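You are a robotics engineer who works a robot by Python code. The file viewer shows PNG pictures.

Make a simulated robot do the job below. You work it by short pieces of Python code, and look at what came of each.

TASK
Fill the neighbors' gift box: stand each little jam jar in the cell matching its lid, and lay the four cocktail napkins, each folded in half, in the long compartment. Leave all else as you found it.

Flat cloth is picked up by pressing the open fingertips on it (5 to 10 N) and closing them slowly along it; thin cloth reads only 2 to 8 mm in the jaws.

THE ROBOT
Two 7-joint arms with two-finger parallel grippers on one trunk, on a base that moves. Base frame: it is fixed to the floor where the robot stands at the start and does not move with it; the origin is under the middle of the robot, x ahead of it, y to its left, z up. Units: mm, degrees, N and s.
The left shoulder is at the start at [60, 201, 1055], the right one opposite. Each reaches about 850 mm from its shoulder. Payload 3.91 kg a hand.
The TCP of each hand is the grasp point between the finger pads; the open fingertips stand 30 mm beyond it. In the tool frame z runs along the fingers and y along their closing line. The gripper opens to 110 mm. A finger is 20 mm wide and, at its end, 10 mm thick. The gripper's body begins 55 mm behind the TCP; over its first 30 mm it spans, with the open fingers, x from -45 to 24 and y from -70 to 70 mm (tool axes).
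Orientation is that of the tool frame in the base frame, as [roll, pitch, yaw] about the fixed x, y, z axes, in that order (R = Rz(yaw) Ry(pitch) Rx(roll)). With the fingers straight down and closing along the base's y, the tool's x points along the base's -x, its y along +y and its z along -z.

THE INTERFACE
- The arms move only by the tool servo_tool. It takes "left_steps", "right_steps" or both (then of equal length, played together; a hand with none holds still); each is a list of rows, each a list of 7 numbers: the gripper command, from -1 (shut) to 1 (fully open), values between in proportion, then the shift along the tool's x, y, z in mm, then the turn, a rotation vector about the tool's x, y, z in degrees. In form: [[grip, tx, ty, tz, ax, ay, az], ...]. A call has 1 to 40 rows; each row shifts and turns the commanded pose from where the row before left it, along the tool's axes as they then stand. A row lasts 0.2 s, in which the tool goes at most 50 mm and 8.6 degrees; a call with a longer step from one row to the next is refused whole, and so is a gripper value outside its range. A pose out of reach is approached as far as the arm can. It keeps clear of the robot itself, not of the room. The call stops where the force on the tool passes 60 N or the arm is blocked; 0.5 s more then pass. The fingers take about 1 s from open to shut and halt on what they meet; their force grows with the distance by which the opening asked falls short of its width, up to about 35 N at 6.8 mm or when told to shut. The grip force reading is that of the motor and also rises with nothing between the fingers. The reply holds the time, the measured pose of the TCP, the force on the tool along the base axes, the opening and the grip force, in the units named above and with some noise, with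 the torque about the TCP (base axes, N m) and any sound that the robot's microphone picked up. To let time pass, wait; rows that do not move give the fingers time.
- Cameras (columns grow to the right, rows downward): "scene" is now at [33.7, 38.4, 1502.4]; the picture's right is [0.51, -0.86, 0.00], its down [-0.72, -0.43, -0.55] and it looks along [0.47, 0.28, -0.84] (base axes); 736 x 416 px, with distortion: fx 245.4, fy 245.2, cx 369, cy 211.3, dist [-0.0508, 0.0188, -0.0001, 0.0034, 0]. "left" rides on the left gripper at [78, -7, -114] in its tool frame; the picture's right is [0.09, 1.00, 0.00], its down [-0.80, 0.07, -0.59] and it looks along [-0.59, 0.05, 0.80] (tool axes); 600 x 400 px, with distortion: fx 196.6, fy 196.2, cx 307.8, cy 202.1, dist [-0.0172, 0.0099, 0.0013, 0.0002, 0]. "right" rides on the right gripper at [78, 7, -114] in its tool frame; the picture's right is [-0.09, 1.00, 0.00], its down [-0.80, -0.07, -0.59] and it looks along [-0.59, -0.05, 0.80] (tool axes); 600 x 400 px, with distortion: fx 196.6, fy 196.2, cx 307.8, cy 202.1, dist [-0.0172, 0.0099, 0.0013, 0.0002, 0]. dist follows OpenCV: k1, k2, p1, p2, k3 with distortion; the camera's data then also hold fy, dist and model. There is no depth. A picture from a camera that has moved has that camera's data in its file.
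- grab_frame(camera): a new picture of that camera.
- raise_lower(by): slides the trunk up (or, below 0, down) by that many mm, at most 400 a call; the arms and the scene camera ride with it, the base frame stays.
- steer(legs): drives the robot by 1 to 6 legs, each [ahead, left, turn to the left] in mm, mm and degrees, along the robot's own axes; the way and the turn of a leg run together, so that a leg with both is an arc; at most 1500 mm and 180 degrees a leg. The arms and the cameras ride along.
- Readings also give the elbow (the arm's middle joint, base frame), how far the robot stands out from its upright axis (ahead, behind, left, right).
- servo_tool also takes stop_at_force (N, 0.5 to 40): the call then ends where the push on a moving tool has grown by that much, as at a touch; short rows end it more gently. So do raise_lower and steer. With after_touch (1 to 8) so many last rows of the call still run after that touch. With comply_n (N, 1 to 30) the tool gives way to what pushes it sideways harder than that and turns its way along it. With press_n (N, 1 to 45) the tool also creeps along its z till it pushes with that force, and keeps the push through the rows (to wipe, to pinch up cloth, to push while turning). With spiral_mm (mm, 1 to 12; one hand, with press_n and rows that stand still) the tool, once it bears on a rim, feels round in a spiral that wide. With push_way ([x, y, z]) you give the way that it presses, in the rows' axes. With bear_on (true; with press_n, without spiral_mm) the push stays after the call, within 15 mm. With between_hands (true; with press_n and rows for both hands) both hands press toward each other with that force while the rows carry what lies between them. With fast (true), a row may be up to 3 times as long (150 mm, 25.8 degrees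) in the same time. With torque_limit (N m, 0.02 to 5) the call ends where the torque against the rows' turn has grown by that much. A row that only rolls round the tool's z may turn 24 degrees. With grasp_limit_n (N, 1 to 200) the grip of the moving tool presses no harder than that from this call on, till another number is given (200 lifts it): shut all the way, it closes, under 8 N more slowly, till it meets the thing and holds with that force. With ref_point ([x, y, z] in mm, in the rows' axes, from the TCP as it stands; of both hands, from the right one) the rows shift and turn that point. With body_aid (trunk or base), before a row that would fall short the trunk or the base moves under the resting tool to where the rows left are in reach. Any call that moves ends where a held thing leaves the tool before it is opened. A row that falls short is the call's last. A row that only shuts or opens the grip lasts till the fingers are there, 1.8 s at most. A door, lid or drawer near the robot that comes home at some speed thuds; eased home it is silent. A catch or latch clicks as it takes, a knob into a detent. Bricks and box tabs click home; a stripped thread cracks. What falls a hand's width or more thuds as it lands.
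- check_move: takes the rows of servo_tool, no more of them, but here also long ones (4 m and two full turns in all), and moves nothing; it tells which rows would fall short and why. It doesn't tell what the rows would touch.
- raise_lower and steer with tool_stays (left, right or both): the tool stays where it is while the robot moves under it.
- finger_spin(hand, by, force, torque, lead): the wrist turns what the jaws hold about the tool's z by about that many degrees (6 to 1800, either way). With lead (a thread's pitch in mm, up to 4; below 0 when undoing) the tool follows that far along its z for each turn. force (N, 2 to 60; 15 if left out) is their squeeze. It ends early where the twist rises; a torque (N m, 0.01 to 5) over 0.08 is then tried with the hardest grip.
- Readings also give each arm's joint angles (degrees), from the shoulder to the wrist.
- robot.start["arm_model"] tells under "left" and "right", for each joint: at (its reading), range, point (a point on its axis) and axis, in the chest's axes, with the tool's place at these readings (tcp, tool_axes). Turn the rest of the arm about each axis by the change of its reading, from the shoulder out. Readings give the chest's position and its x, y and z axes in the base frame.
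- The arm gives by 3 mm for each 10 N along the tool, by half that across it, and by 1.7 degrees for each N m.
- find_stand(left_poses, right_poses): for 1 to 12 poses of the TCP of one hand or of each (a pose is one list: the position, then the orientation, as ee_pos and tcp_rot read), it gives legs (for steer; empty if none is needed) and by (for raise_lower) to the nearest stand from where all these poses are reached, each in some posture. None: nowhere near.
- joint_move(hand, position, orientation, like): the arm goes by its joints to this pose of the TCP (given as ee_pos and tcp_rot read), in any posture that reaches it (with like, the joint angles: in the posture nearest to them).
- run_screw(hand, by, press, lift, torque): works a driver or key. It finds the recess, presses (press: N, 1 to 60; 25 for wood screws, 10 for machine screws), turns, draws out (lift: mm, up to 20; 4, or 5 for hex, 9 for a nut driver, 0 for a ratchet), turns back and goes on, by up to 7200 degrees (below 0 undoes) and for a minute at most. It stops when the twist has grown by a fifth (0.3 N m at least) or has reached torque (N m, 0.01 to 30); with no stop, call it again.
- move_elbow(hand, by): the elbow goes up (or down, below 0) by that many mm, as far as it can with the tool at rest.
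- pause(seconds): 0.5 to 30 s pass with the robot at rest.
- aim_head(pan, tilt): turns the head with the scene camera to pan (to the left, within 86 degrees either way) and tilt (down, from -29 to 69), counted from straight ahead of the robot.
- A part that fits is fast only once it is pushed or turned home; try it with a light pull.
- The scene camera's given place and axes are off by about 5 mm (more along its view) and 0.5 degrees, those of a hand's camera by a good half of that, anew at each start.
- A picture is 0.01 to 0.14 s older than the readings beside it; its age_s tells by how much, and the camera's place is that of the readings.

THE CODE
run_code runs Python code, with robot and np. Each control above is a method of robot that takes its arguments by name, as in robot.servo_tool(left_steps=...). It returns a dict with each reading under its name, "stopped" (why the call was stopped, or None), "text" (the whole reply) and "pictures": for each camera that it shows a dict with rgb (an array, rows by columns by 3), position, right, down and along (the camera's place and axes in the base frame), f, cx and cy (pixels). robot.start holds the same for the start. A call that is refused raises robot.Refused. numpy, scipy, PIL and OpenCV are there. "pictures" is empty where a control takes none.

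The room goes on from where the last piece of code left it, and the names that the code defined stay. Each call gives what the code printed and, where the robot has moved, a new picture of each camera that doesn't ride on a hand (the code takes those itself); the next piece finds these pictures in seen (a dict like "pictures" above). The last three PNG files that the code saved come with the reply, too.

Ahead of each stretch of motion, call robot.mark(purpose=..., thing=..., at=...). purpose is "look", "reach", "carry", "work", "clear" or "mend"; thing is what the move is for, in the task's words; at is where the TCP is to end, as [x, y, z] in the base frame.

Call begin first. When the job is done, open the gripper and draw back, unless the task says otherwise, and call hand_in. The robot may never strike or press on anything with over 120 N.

Request:
begin()

```text
The code runs in /workdir/runs/start0.
clock: 0.0
left_ee_pos: [277.4, 411.0, 1009.2]
left_tcp_rot: [-179.7, -0.1, -179.8]
left_contact_force: [0.0, 0.0, 0.0]
left_moment: [0.0, 0.0, 0.0]
left_finger_gap: 110.0
left_finger_force: 0.2
left_joint angles: [29.4, -5.3, -3.5, 116.9, -19.9, 58.9, -23.9]
left_elbow: [33.0, 302.0, 1377.0]
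right_ee_pos: [305.0, 49.1, 1036.9]
right_tcp_rot: [180.0, 0.0, -180.0]
right_contact_force: [0.0, 0.0, 0.0]
right_moment: [0.0, 0.0, 0.0]
right_finger_gap: 110.0
right_finger_force: 0.0
right_joint angles: [-64.3, 28.3, -17.5, 105.1, -5.8, 62.9, 51.0]
right_elbow: [129.0, -168.0, 1385.0]
trunk travel left (down, up): [-499.0, 91.0]
robot x, y, heading: [1.4, -0.9, 0.1]
stands out: [360.0, 290.0, 480.0, 290.0]
chest position: [1.0, 1.1, 1055.3]
chest axes: [[1.0, 0.0, -0.0009], [0.0, 1.0, -0.001], [0.0009, 0.001, 1.0]]
head pan, tilt: [30.6, 56.6]
at 0 s; pictures: scene
```

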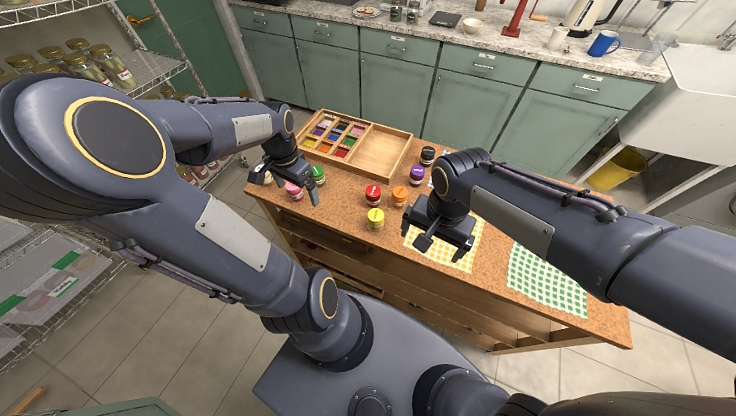

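```python
import numpy as np, cv2
from PIL import Image
print(robot.start.keys())
print(robot.start['text'] if 'text' in robot.start else '')
P={}
for c in ['scene','left','right']:
    r=robot.grab_frame(camera=c)
    p=r['pictures'][c]; P[c]=p
    print({k:v for k,v in p.items() if k!='rgb'})
    im=Image.fromarray(p['rgb']); im=im.resize((im.width*2,im.height*2),Image.LANCZOS); im.save(f'{c}0.png')
print(robot.start['arm_model'])
```

```text
dict_keys(['stopped', 'text', 'clock', 'left_ee_pos', 'left_tcp_rot', 'left_contact_force', 'left_moment', 'left_finger_gap', 'left_finger_force', 'left_joint angles', 'left_elbow', 'right_ee_pos', 'right_tcp_rot', 'right_contact_force', 'right_moment', 'right_finger_gap', 'right_finger_force', 'right_joint angles', 'right_elbow', 'trunk travel left (down, up)', 'robot x, y, heading', 'stands out', 'chest position', 'chest axes', 'head pan, tilt', 'pictures', 'arm_model'])
clock: 0.0
left_ee_pos: [277.4, 411.0, 1009.2]
left_tcp_rot: [-179.7, -0.1, -179.8]
left_contact_force: [0.0, 0.0, 0.0]
left_moment: [0.0, 0.0, 0.0]
left_finger_gap: 110.0
left_finger_force: 0.2
left_joint angles: [29.4, -5.3, -3.5, 116.9, -19.9, 58.9, -23.9]
left_elbow: [33.0, 302.0, 1377.0]
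right_ee_pos: [305.0, 49.1, 1036.9]
right_tcp_rot: [180.0, 0.0, -180.0]
right_contact_force: [0.0, 0.0, 0.0]
right_moment: [0.0, 0.0, 0.0]
right_finger_gap: 110.0
right_finger_force: 0.0
right_joint angles: [-64.3, 28.3, -17.5, 105.1, -5.8, 62.9, 51.0]
right_elbow: [129.0, -168.0, 1385.0]
trunk travel left (down, up): [-499.0, 91.0]
robot x, y, heading: [1.4, -0.9, 0.1]
stands out: [360.0, 290.0, 480.0, 290.0]
chest position: [1.0, 1.1, 1055.3]
chest axes: [[1.0, 0.0, -0.0009], [0.0, 1.0, -0.001], [0.0009, 0.001, 1.0]]
head pan, tilt: [30.6, 56.6]
{'position': array([  33.7,   38.4, 1502.4]), 'right': array([ 5.095e-01, -8.604e-01,  4.000e-04]), 'down': array([-0.7186, -0.4258, -0.5499]), 'along': array([ 0.4733,  0.2799, -0.8352]), 'f': 245.4, 'cx': 369.0, 'cy': 211.3, 'fy': 245.2, 'dist': array([-0.0508,  0.0188, -0.0001,  0.0034,  0.    ]), 'model': 'radial', 'age_s': 0.028}
{'position': array([ 200. ,  404.8, 1122.8]), 'right': array([-0.0921,  0.9957, -0.0046]), 'down': array([0.8022, 0.077 , 0.5922]), 'along': array([ 0.59  ,  0.0509, -0.8058]), 'f': 196.6, 'cx': 307.8, 'cy': 202.1, 'fy': 196.2, 'dist': array([-0.0172,  0.0099,  0.0013,  0.0002,  0.    ]), 'model': 'radial', 'age_s': 0.036}
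{'position': array([ 227. ,   56.1, 1150.9]), 'right': array([ 0.087 ,  0.9962, -0.001 ]), 'down': array([ 0.8019, -0.0695,  0.5935]), 'along': array([ 0.5911, -0.0523, -0.805 ]), 'f': 196.6, 'cx': 307.8, 'cy': 202.1, 'fy': 196.2, 'dist': array([-0.0172,  0.0099,  0.0013,  0.0002,  0.    ]), 'model': 'radial', 'age_s': 0.055}
{'left': {'at': [29.41, -5.29, -3.55, 116.88, -19.85, 58.88, -23.86], 'range': [[-129.0, 129.0], [-84.0, 118.0], [-147.0, 147.0], [2.0, 152.0], [-164.0, 164.0], [-115.0, 115.0], [-172.0, 172.0]], 'point': [[59.2, 145.3, -150.8], [59.0, 200.4, 0.5], [50.8, 230.6, 96.9], [31.6, 301.1, 322.0], [109.7, 335.8, 270.3], [275.6, 409.5, 160.5], [275.6, 409.3, 90.5]], 'axis': [[-0.0009, 0.342, 0.9397], [-0.4907, 0.8186, -0.2984], [0.0811, -0.298, -0.9511], [-0.5435, 0.7867, -0.2928], [-0.7819, -0.3474, 0.5176], [-0.4074, 0.9132, -0.0024], [-0.0001, 0.0026, 1.0]], 'slides': [False, False, False, False, False, False, False], 'tcp': [275.6, 408.9, -44.5], 'tool_axes': [[-1.0, -0.0032, -0.0001], [-0.0032, 1.0, -0.0026], [0.0001, -0.0026, -1.0]]}, 'right': {'at': [-64.32, 28.27, -17.5, 105.07, -5.79, 62.87, 51.04], 'range': [[-129.0, 129.0], [-84.0, 118.0], [-147.0, 147.0], [2.0, 152.0], [-164.0, 164.0], [-115.0, 115.0], [-172.0, 172.0]], 'point': [[59.2, -147.1, -151.1], [59.0, -202.5, 0.1], [79.8, -192.5, 98.8], [128.1, -169.3, 329.3], [184.1, -100.2, 283.9], [302.9, 46.8, 187.5], [303.0, 46.9, 117.5]], 'axis': [[0.0009, 0.3438, -0.939], [-0.9013, 0.407, 0.1482], [0.2044, 0.098, 0.974], [-0.7448, 0.6612, 0.0898], [0.5602, 0.6927, -0.4543], [-0.7776, 0.6288, -0.0001], [0.0012, 0.0014, -1.0]], 'slides': [False, False, False, False, False, False, False], 'tcp': [303.2, 47.1, -17.5], 'tool_axes': [[-1.0, 0.0001, -0.0012], [0.0001, 1.0, 0.0014], [0.0012, 0.0014, -1.0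]]}}
at 0 s; pictures: scene0.png, left0.png, right0.png
```

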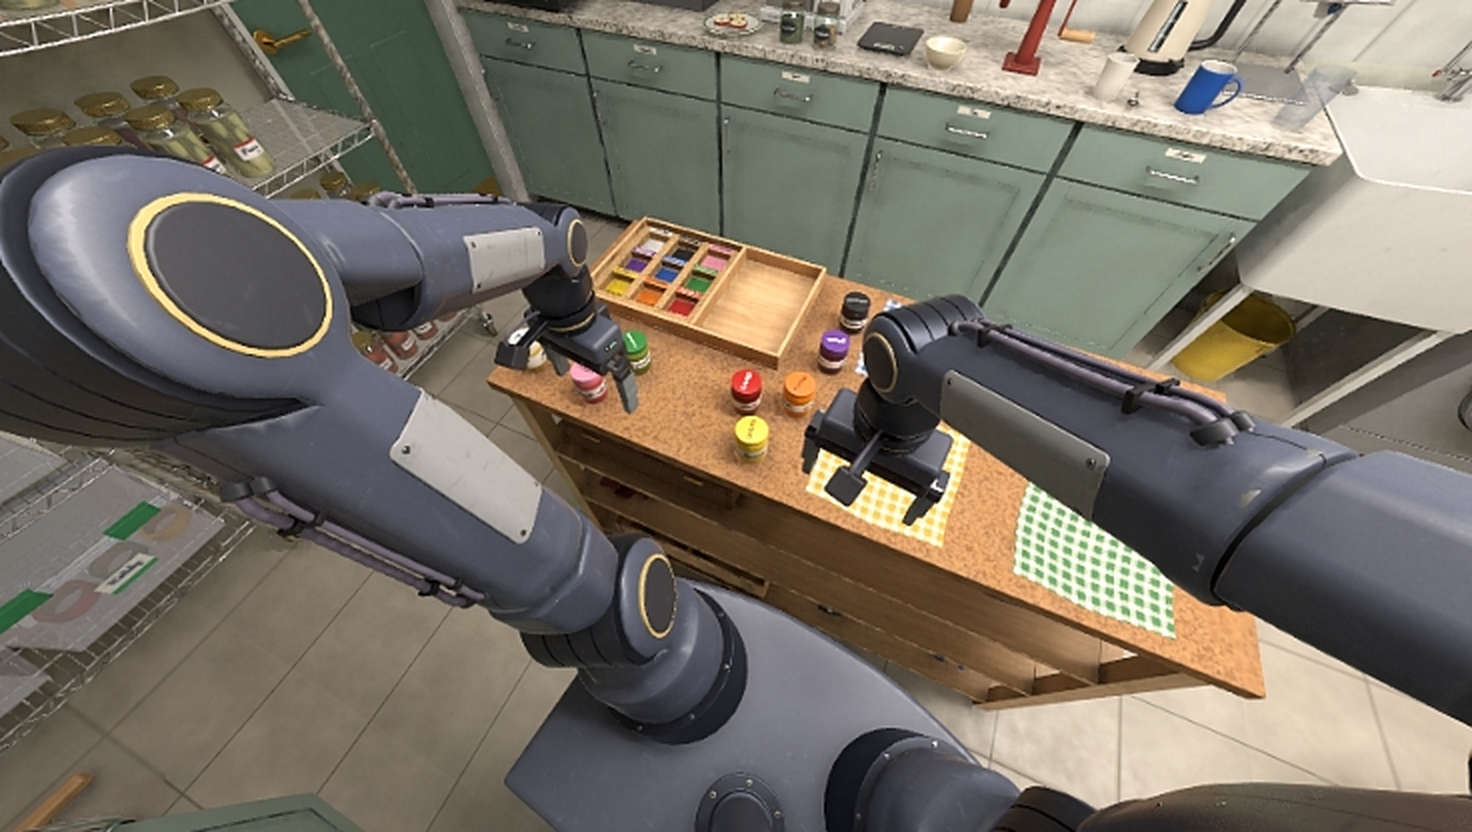

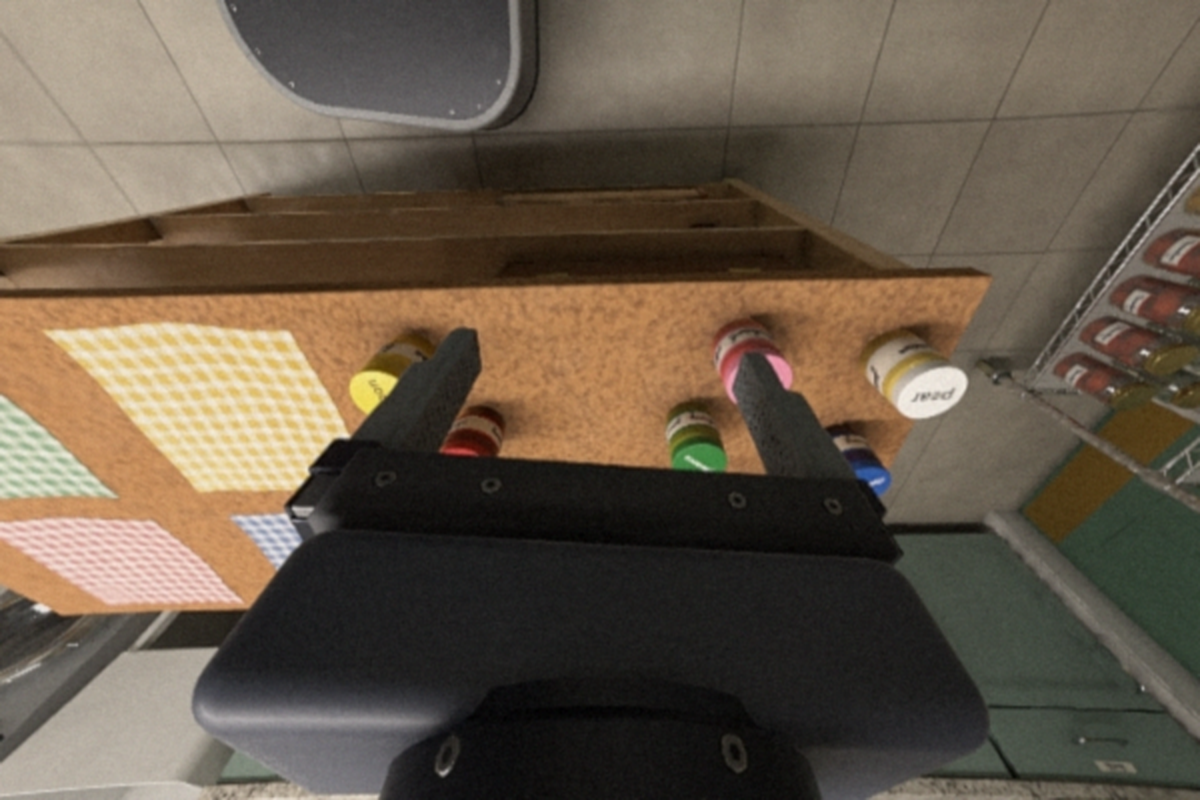

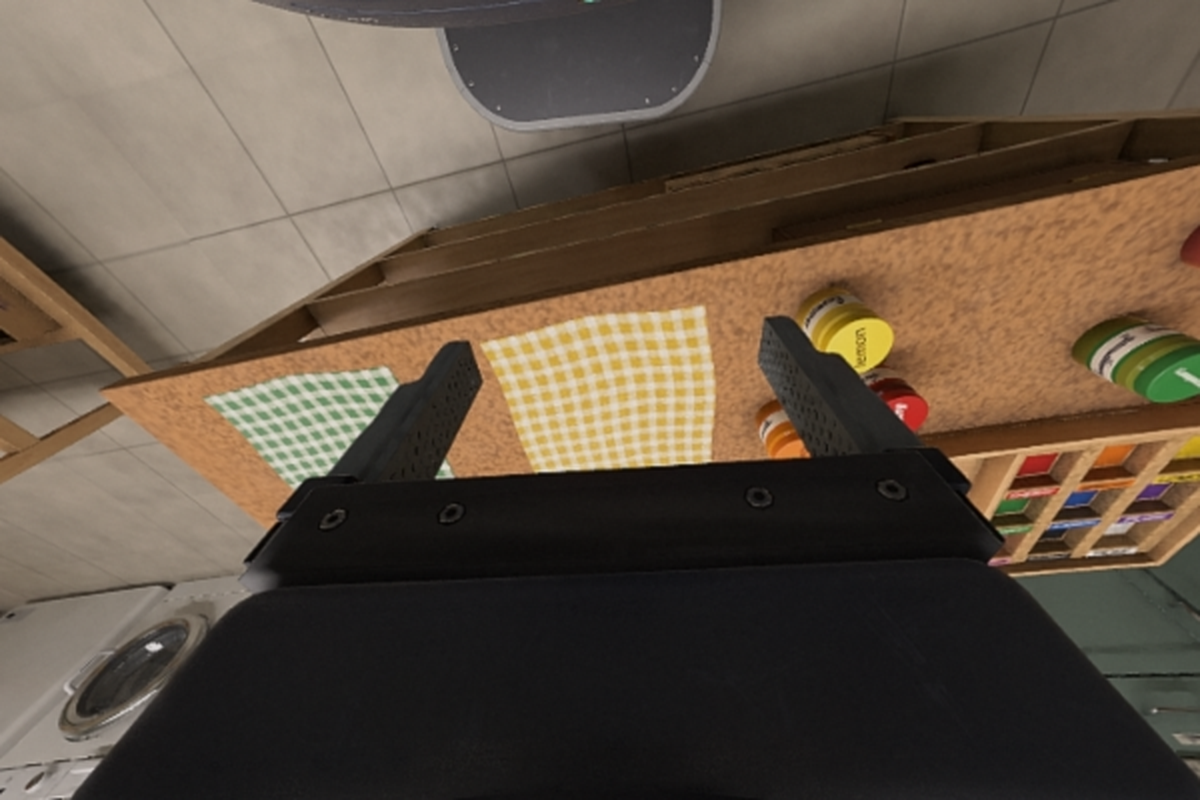

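```python
from scipy.spatial.transform import Rotation as Rot
from scipy.optimize import least_squares
def K(p): return np.array([[p['f'],0,p['cx']],[0,p.get('fy',p['f']),p['cy']],[0,0,1.]])
def RC(p): return np.array([p['right'],p['down'],p['along']],float)
def ray(p,u,v):
    n=cv2.undistortPointsIter(np.array([[[u,v]]],float),K(p),np.array(p['dist'],float),None,None,(3,100,1e-9))[0,0]
    d=RC(p).T@np.array([n[0],n[1],1.]); return np.array(p['position'],float),d/np.linalg.norm(d)
def onz(p,u,v,z):
    o,d=ray(p,u,v); return o+d*(z-o[2])/d[2]
def proj(p,X):
    X=np.atleast_2d(np.array(X,float)); Y=(X-p['position'])@RC(p).T
    return cv2.projectPoints(Y,np.zeros(3),np.zeros(3),K(p),np.array(p['dist'],float))[0][:,0,:]
def tri(obs):
    A=np.zeros((3,3));b=np.zeros(3);rs=[]
    for p,u,v in obs:
        o,d=ray(p,u,v);M=np.eye(3)-np.outer(d,d);A+=M;b+=M@o;rs.append((o,M))
    X=np.linalg.solve(A,b); return X,[round(float(np.linalg.norm(M@(X-o))),1) for o,M in rs]
def crop(p,box,s,name,grid=10,pts=None):
    x0,y0,x1,y1=box
    a=p['rgb'][y0:y1,x0:x1]
    a=cv2.resize(a,None,fx=s,fy=s,interpolation=cv2.INTER_CUBIC).copy()
    if grid:
        for x in range((x0//grid+1)*grid,x1,grid):
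            X=int((x-x0+.5)*s); cv2.line(a,(X,0),(X,8),(255,255,0),1)
            if x%(2*grid)==0: cv2.putText(a,str(x),(X-12,20),0,.4,(255,255,0),1)
        for y in range((y0//grid+1)*grid,y1,grid):
            Y=int((y-y0+.5)*s); cv2.line(a,(0,Y),(8,Y),(255,255,0),1)
            if y%(2*grid)==0: cv2.putText(a,str(y),(10,Y+4),0,.4,(255,255,0),1)
    if pts is not None:
        for u,v in pts:
            cv2.circle(a,(int((u-x0+.5)*s),int((v-y0+.5)*s)),1,(0,255,255),-1)
    Image.fromarray(a).save(name)
def ortho(p,z,xr,yr,s,name=None,grid=50):
    # top view: up = +x, left = +y
    xs=np.arange(xr[1],xr[0],-1/s); ys=np.arange(yr[1],yr[0],-1/s)
    Y,X=np.meshgrid(ys,xs); W=np.stack([X.ravel(),Y.ravel(),np.full(X.size,z)],1)
    C=(W-p['position'])@RC(p).T; x=C[:,0]/C[:,2]; y=C[:,1]/C[:,2]
    k1,k2,p1,p2,k3=p['dist']; r2=x*x+y*y; f=1+k1*r2+k2*r2*r2
    u=p['f']*(x*f+2*p1*x*y+p2*(r2+2*x*x))+p['cx']; v=p['fy']*(y*f+p1*(r2+2*y*y)+2*p2*x*y)+p['cy']
    u[C[:,2]<1]=-10
    a=cv2.remap(p['rgb'],u.reshape(X.shape).astype('f4'),v.reshape(X.shape).astype('f4'),cv2.INTER_CUBIC)
    if name:
        b=a.copy()
        if grid:
            o=b.copy()
            for x in range(int(np.ceil(xr[0]/grid)*grid),int(xr[1]),grid):
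                r=int(round((xr[1]-x)*s)); cv2.line(o,(0,r),(b.shape[1],r),(0,255,255),1)
            for y in range(int(np.ceil(yr[0]/grid)*grid),int(yr[1]),grid):
                c=int(round((yr[1]-y)*s)); cv2.line(o,(c,0),(c,b.shape[0]),(0,255,255),1)
            b=cv2.addWeighted(b,.7,o,.3,0)
            for x in range(int(np.ceil(xr[0]/grid)*grid),int(xr[1]),grid):
                r=int(round((xr[1]-x)*s)); cv2.putText(b,str(x),(2,r-2),0,.4,(0,255,255),1)
            for y in range(int(np.ceil(yr[0]/grid)*grid),int(yr[1]),grid):
                c=int(round((yr[1]-y)*s)); cv2.putText(b,str(y),(c+2,12),0,.4,(0,255,255),1)
        Image.fromarray(b).save(name)
    return a
S0,L0,R0=P['scene'],P['left'],P['right']
print('corner FL',tri([(S0,244,189.5),(L0,495,138)]))
print('yellow nap corner',tri([(S0,403.5,244),(L0,144,165.5),(R0,351.5,153)]))
print('yellow nap corner2',tri([(S0,471,272),(L0,22,165.5),(R0,240.5,172)]))
print('green nap corner',tri([(S0,587,318),(R0,102,199.5)]))
print('yellow lid',tri([(S0,375.5,215),(R0,430,172)]))
crop(S0,(235,95,455,240),6,'a.png')
crop(R0,(440,180,600,310),8,'b.png')
```

```text
corner FL (array([271.19588489, 700.69423055, 820.55607502]), [0.9, 0.9])
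yellow nap corner (array([380.39671152, 121.53462082, 799.47731871]), [4.2, 1.9, 4.4])
yellow nap corner2 (array([402.47646892, -96.47293924, 796.14186634]), [0.6, 2.4, 2.0])
green nap corner (array([ 429.95858271, -405.95546822,  809.42514106]), [1.6, 1.6])
yellow lid (array([371.13651212, 216.33823999, 903.56326557]), [0.4, 0.4])
at 0 s; pictures: a.png, b.png
```

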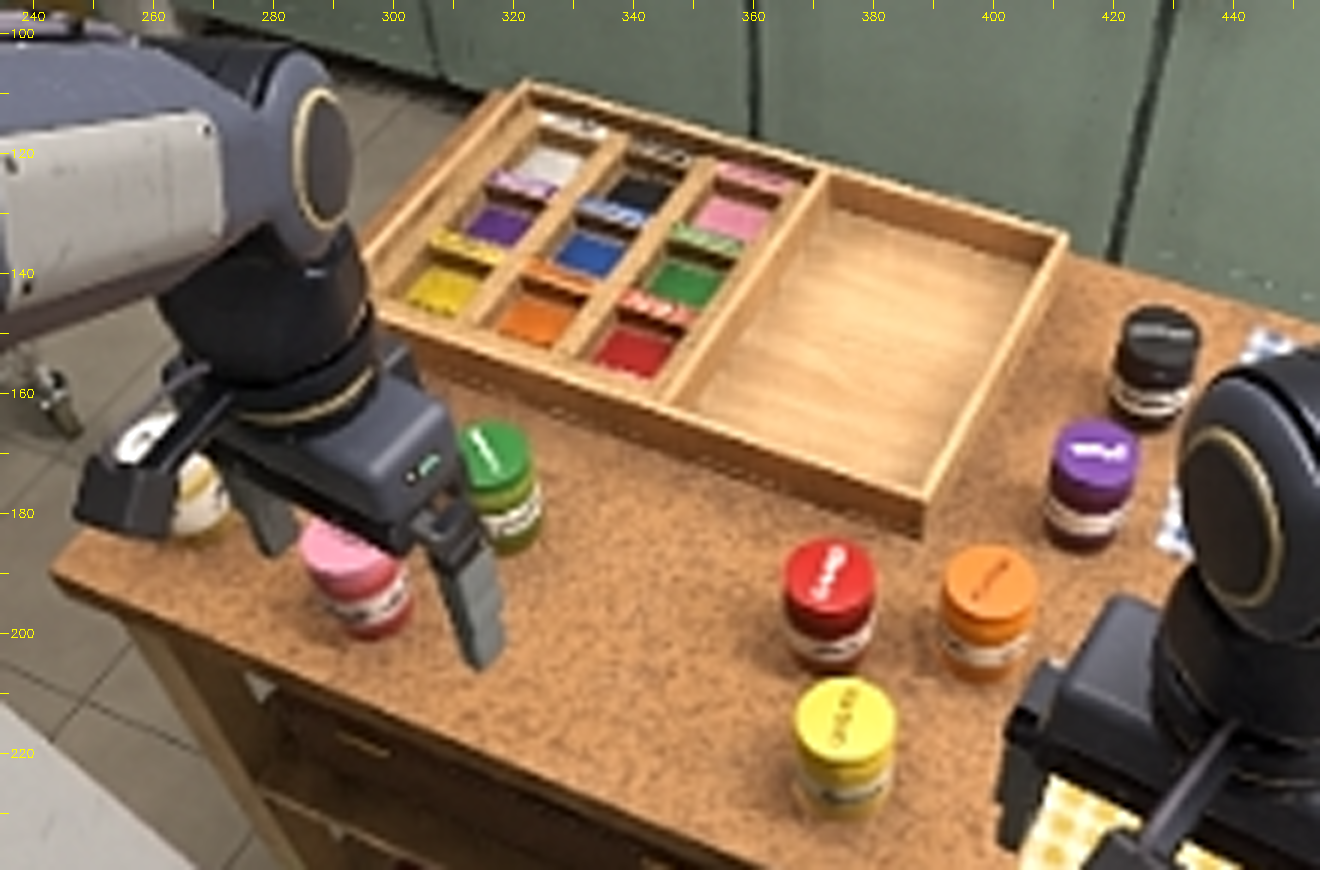

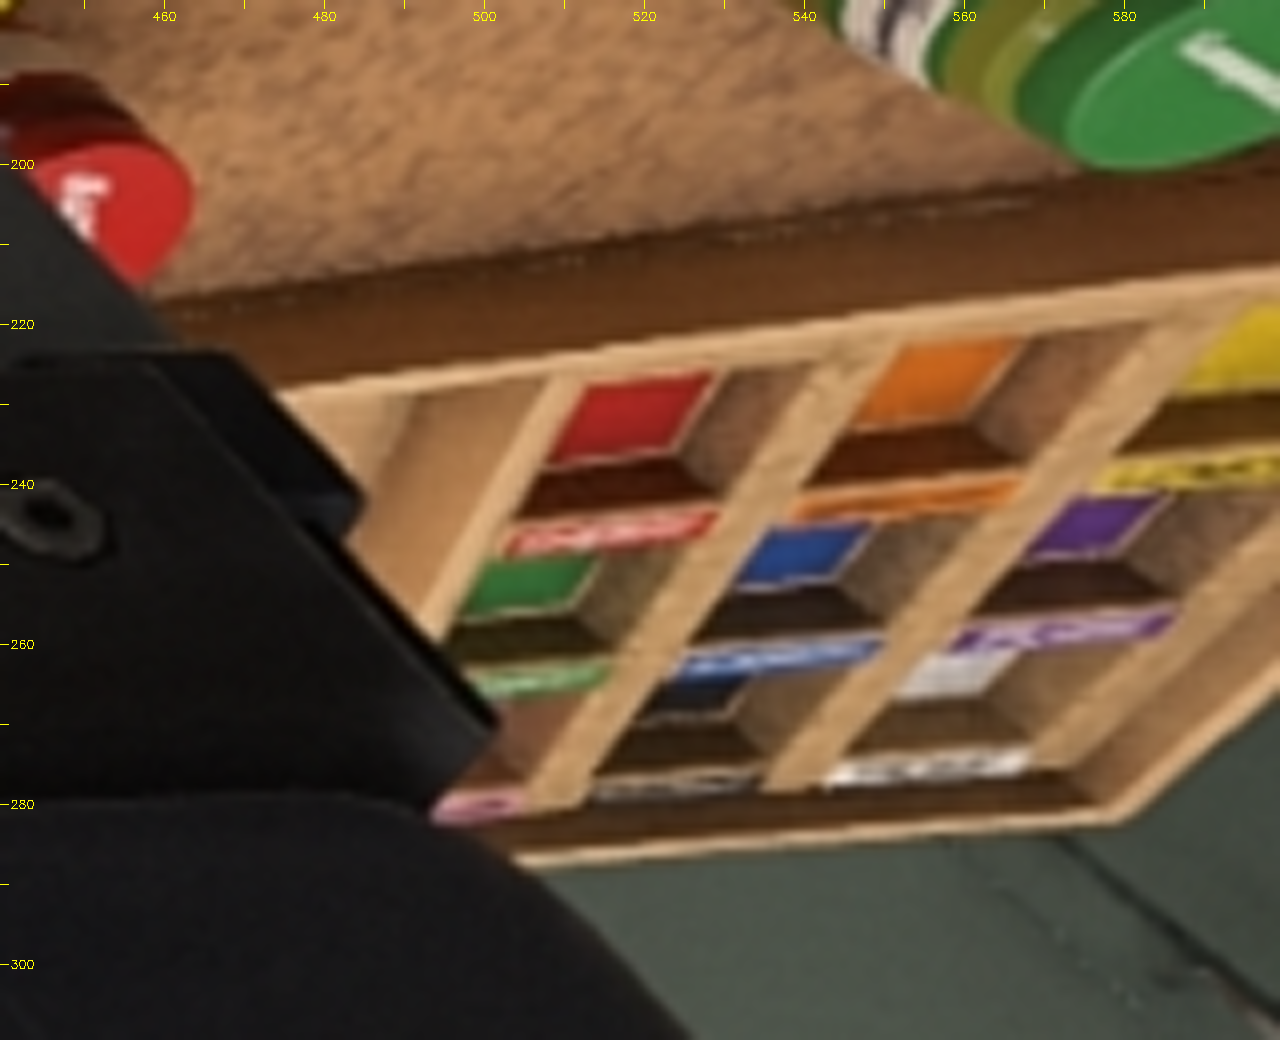

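```python
def g(a): 
    a=cv2.cvtColor(a,cv2.COLOR_RGB2GRAY).astype('f4'); return cv2.GaussianBlur(a,(0,0),1.5)-cv2.GaussianBlur(a,(0,0),8)
for z in range(790,880,10):
    a=g(ortho(L0,z,(360,450),(-60,90),1)); b=g(ortho(R0,z,(360,450),(-60,90),1))
    c=g(ortho(L0,z,(330,400),(290,420),1)); d=g(ortho(R0,z,(330,400),(290,420),1))
    print(z,np.corrcoef(a.ravel(),b.ravel())[0,1].round(2),np.corrcoef(c.ravel(),d.ravel())[0,1].round(2))
ortho(S0,830,(230,880),(-480,760),1.2,'a.png');ortho(L0,830,(230,880),(-480,760),1.2,'b.png');ortho(R0,830,(230,880),(-480,760),1.2,'c.png');
```

```text
790 -0.17 0.01
800 0.3 -0.05
810 -0.11 0.38
820 0.3 -0.05
830 0.21 0.01
840 -0.15 0.07
850 0.07 0.11
860 0.14 -0.03
870 0.01 0.06
at 0 s; pictures: a.png, b.png, c.png
```

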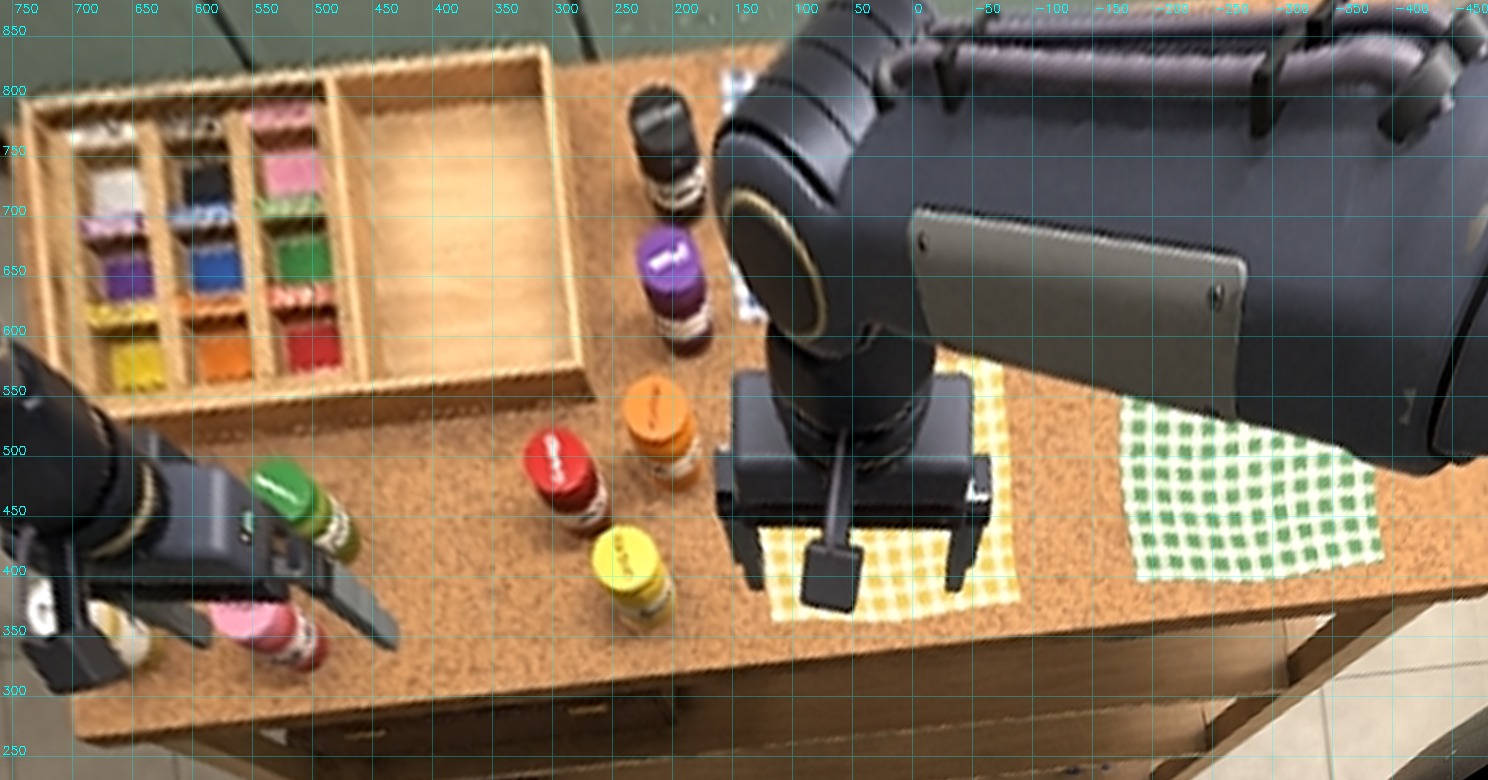

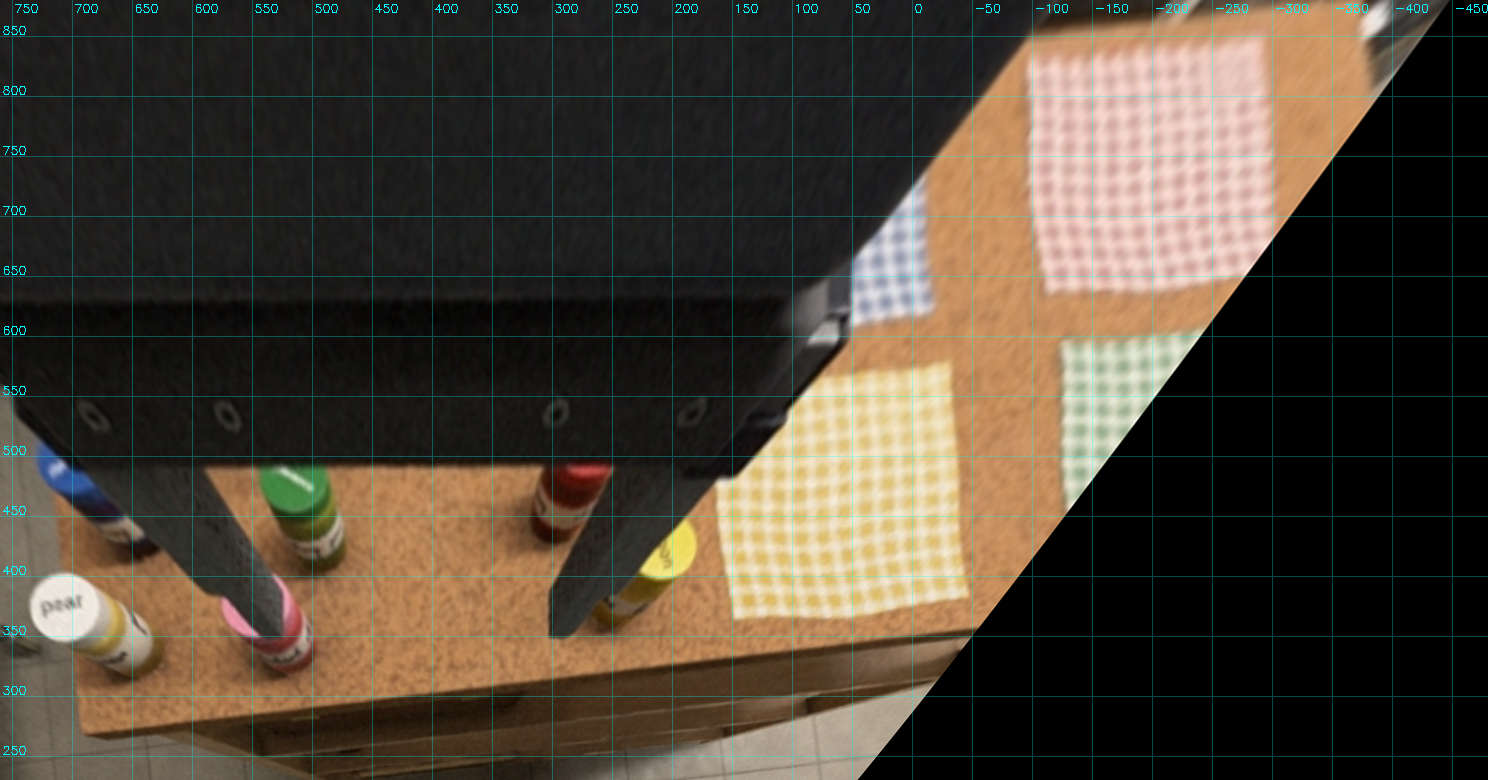

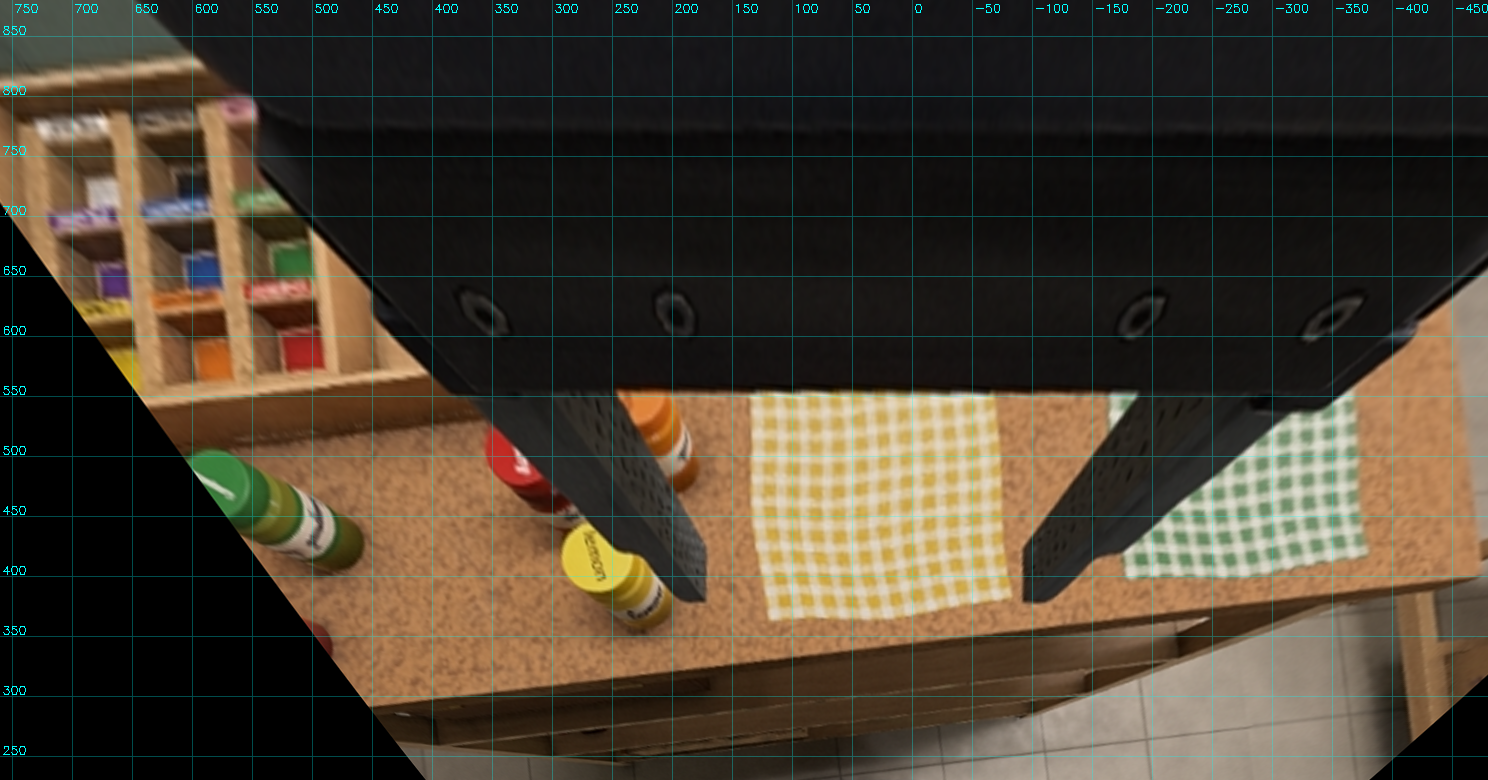

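```python
def match(pa,pb,z,xr,yr,m=12):
    a=g(ortho(pa,z,xr,yr,1)); b=g(ortho(pb,z,(xr[0]-m,xr[1]+m),(yr[0]-m,yr[1]+m),1))
    r=cv2.matchTemplate(b,a,cv2.TM_CCOEFF_NORMED); i=np.unravel_index(r.argmax(),r.shape); return round(float(r.max()),2),m-i[0],m-i[1]
for z in range(794,822,3):
    print(z,match(L0,R0,z,(360,560),(-100,100)),match(L0,R0,z,(330,480),(330,440)),match(S0,R0,z,(330,480),(310,400)),match(S0,L0,z,(330,480),(310,400)))
ortho(S0,805,(230,920),(-520,790),1.1,'a.png');ortho(L0,805,(230,920),(-520,790),1.1,'b.png');ortho(R0,805,(230,920),(-520,790),1.1,'c.png');
```

```text
794 (0.71, np.int64(-6), np.int64(5)) (0.11, np.int64(-6), np.int64(12)) (0.53, np.int64(-2), np.int64(12)) (0.86, np.int64(3), np.int64(-2))
797 (0.72, np.int64(-5), np.int64(2)) (0.59, np.int64(-5), np.int64(12)) (0.72, np.int64(-2), np.int64(12)) (0.85, np.int64(2), np.int64(0))
800 (0.71, np.int64(-5), np.int64(-1)) (0.75, np.int64(-4), np.int64(11)) (0.82, np.int64(-2), np.int64(12)) (0.84, np.int64(2), np.int64(2))
803 (0.7, np.int64(-4), np.int64(-4)) (0.73, np.int64(-3), np.int64(8)) (0.83, np.int64(-2), np.int64(11)) (0.82, np.int64(2), np.int64(4))
806 (0.67, np.int64(-4), np.int64(-8)) (0.73, np.int64(-3), np.int64(5)) (0.81, np.int64(-2), np.int64(10)) (0.79, np.int64(1), np.int64(6))
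809 (0.63, np.int64(-3), np.int64(-11)) (0.71, np.int64(-2), np.int64(2)) (0.78, np.int64(-2), np.int64(8)) (0.77, np.int64(1), np.int64(7))
812 (0.53, np.int64(-3), np.int64(-12)) (0.66, np.int64(-2), np.int64(-1)) (0.73, np.int64(-2), np.int64(7)) (0.73, np.int64(0), np.int64(9))
815 (0.44, np.int64(-4), np.int64(3)) (0.6, np.int64(-1), np.int64(-4)) (0.66, np.int64(-2), np.int64(6)) (0.69, np.int64(0), np.int64(11))
818 (0.41, np.int64(-3), np.int64(-1)) (0.57, np.int64(-1), np.int64(-8)) (0.61, np.int64(-2), np.int64(4)) (0.63, np.int64(-1), np.int64(12))
821 (0.36, np.int64(-3), np.int64(-4)) (0.56, np.int64(-1), np.int64(-11)) (0.58, np.int64(-2), np.int64(3)) (0.46, np.int64(-1), np.int64(12))
at 0 s; pictures: a.png, b.png, c.png
```

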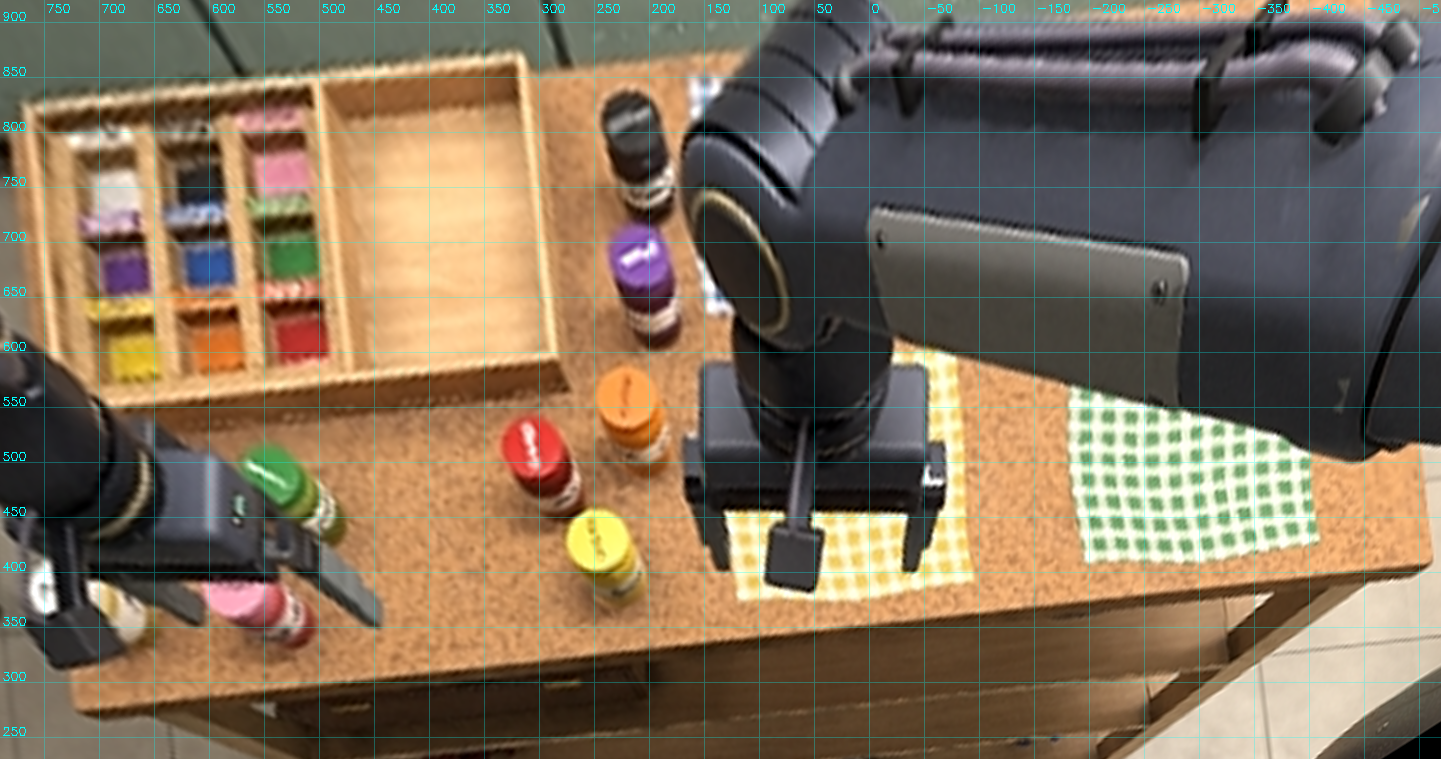

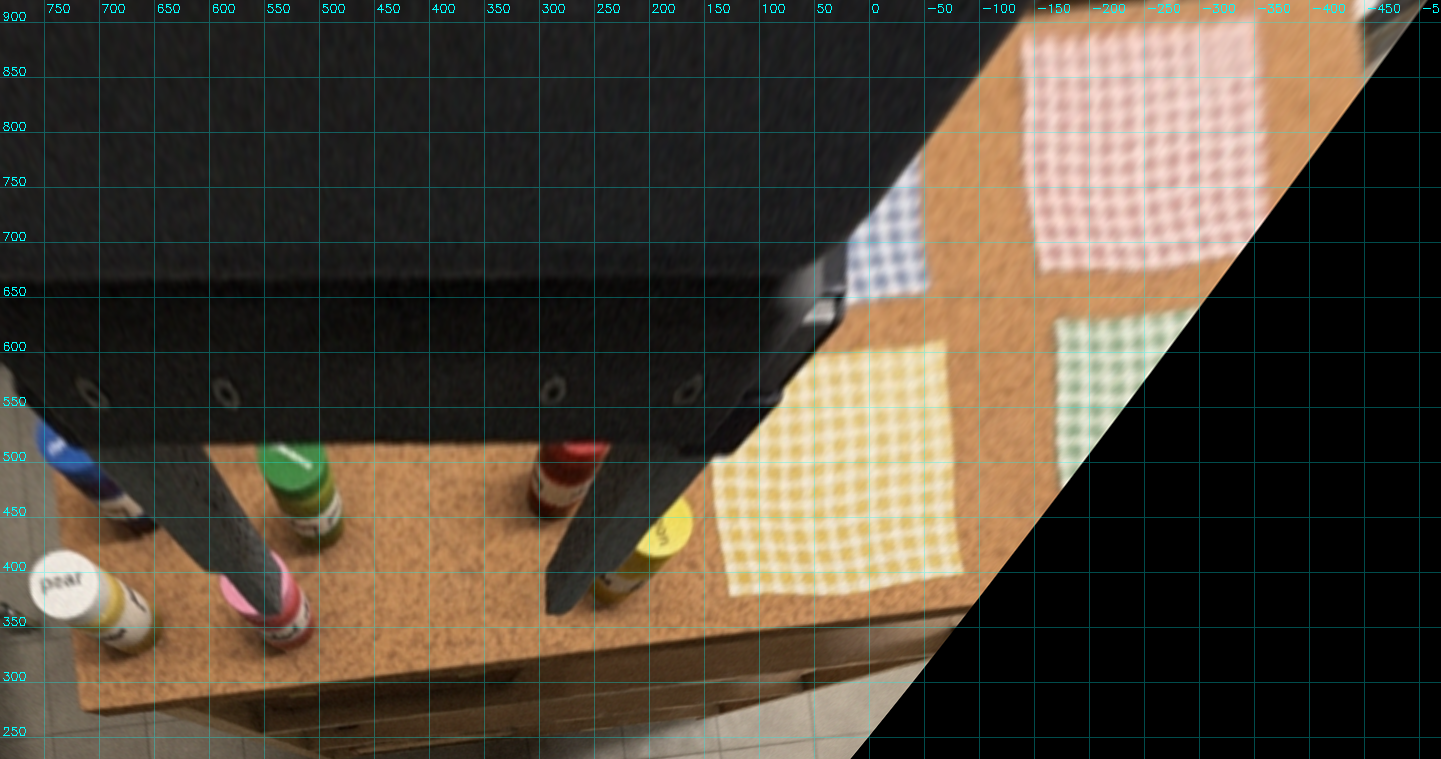

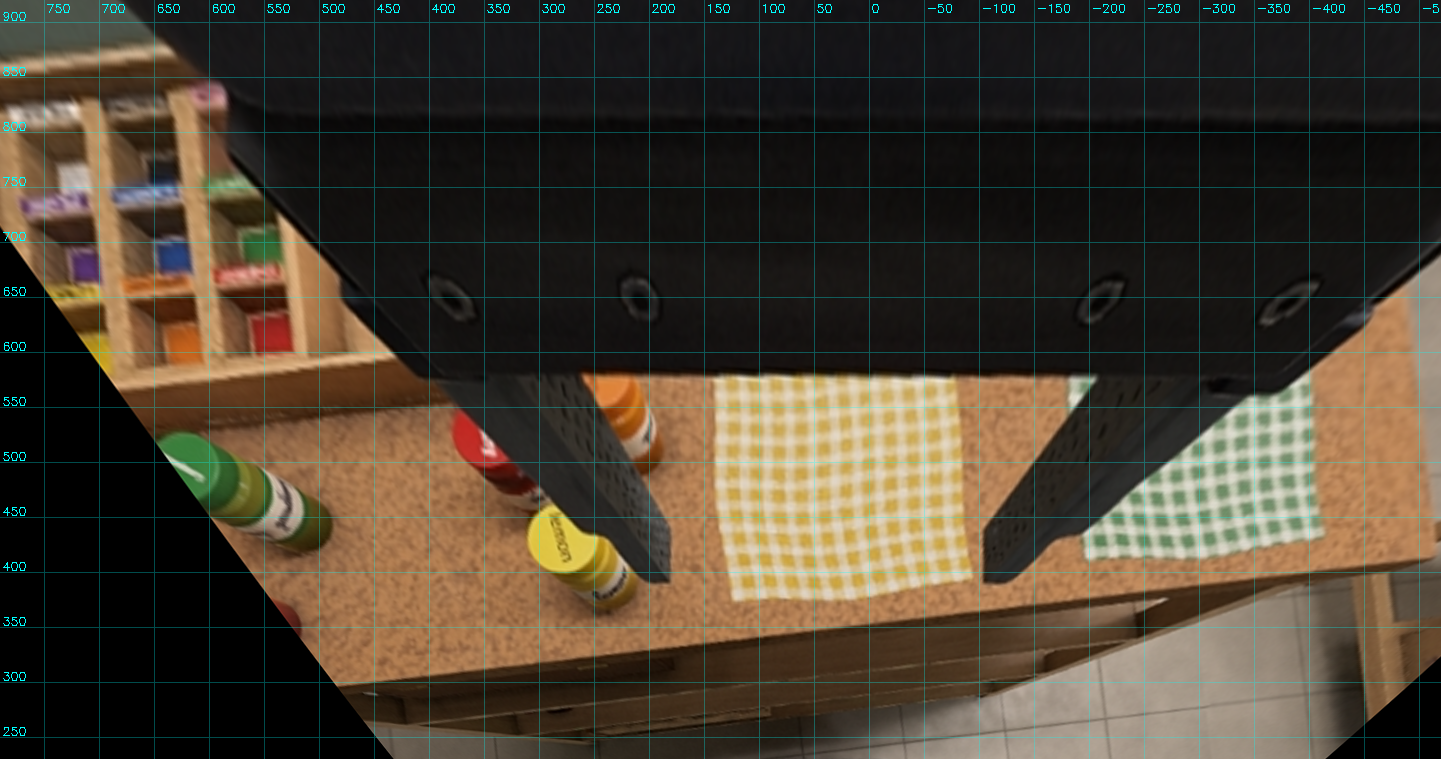

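```python
th=np.radians(6.06)
def uv(X): X=np.array(X,float); return np.array([X[0]*np.cos(th)+X[1]*np.sin(th),-X[0]*np.sin(th)+X[1]*np.cos(th),X[2]]).round(1)
def xy(u,v,z): return np.array([u*np.cos(th)-v*np.sin(th),u*np.sin(th)+v*np.cos(th),z])
print('left foot',uv(onz(L0,364,90,0)),'right foot',uv(onz(R0,215,115,0)),uv(onz(S0,488,354,0)), uv(onz(R0,445,59,0)))
print('base front',tri([(L0,190,61),(R0,290,64)]),onz(L0,200,62,250),onz(R0,290,64,250))
print('shelf wheel',tri([(S0,246,164),(L0,492,184)]),onz(L0,492,184,0))
crop(L0,(60,0,520,170),3,'a.png',20); crop(R0,(30,0,600,230),2.5,'b.png',20); crop(S0,(230,170,660,416),3,'c.png',20)
```

```text
left foot [370.7 655.9   0. ] right foot [ 379.6 -519.     0. ] [ 365.9 -516.8    0. ] [356.4 670.3   0. ]
base front (array([239.57380796, -10.30219752, 280.59567195]), [3.0, 3.0]) [243.80944474  10.4708731  250.        ] [236.9640647  -12.92497623 250.        ]
shelf wheel (array([1017.83896483, 2278.15952079, -526.81507377]), [3.0, 3.0]) [ 754.46938986 1679.81670085    0.        ]
at 0 s; pictures: a.png, b.png, c.png
```

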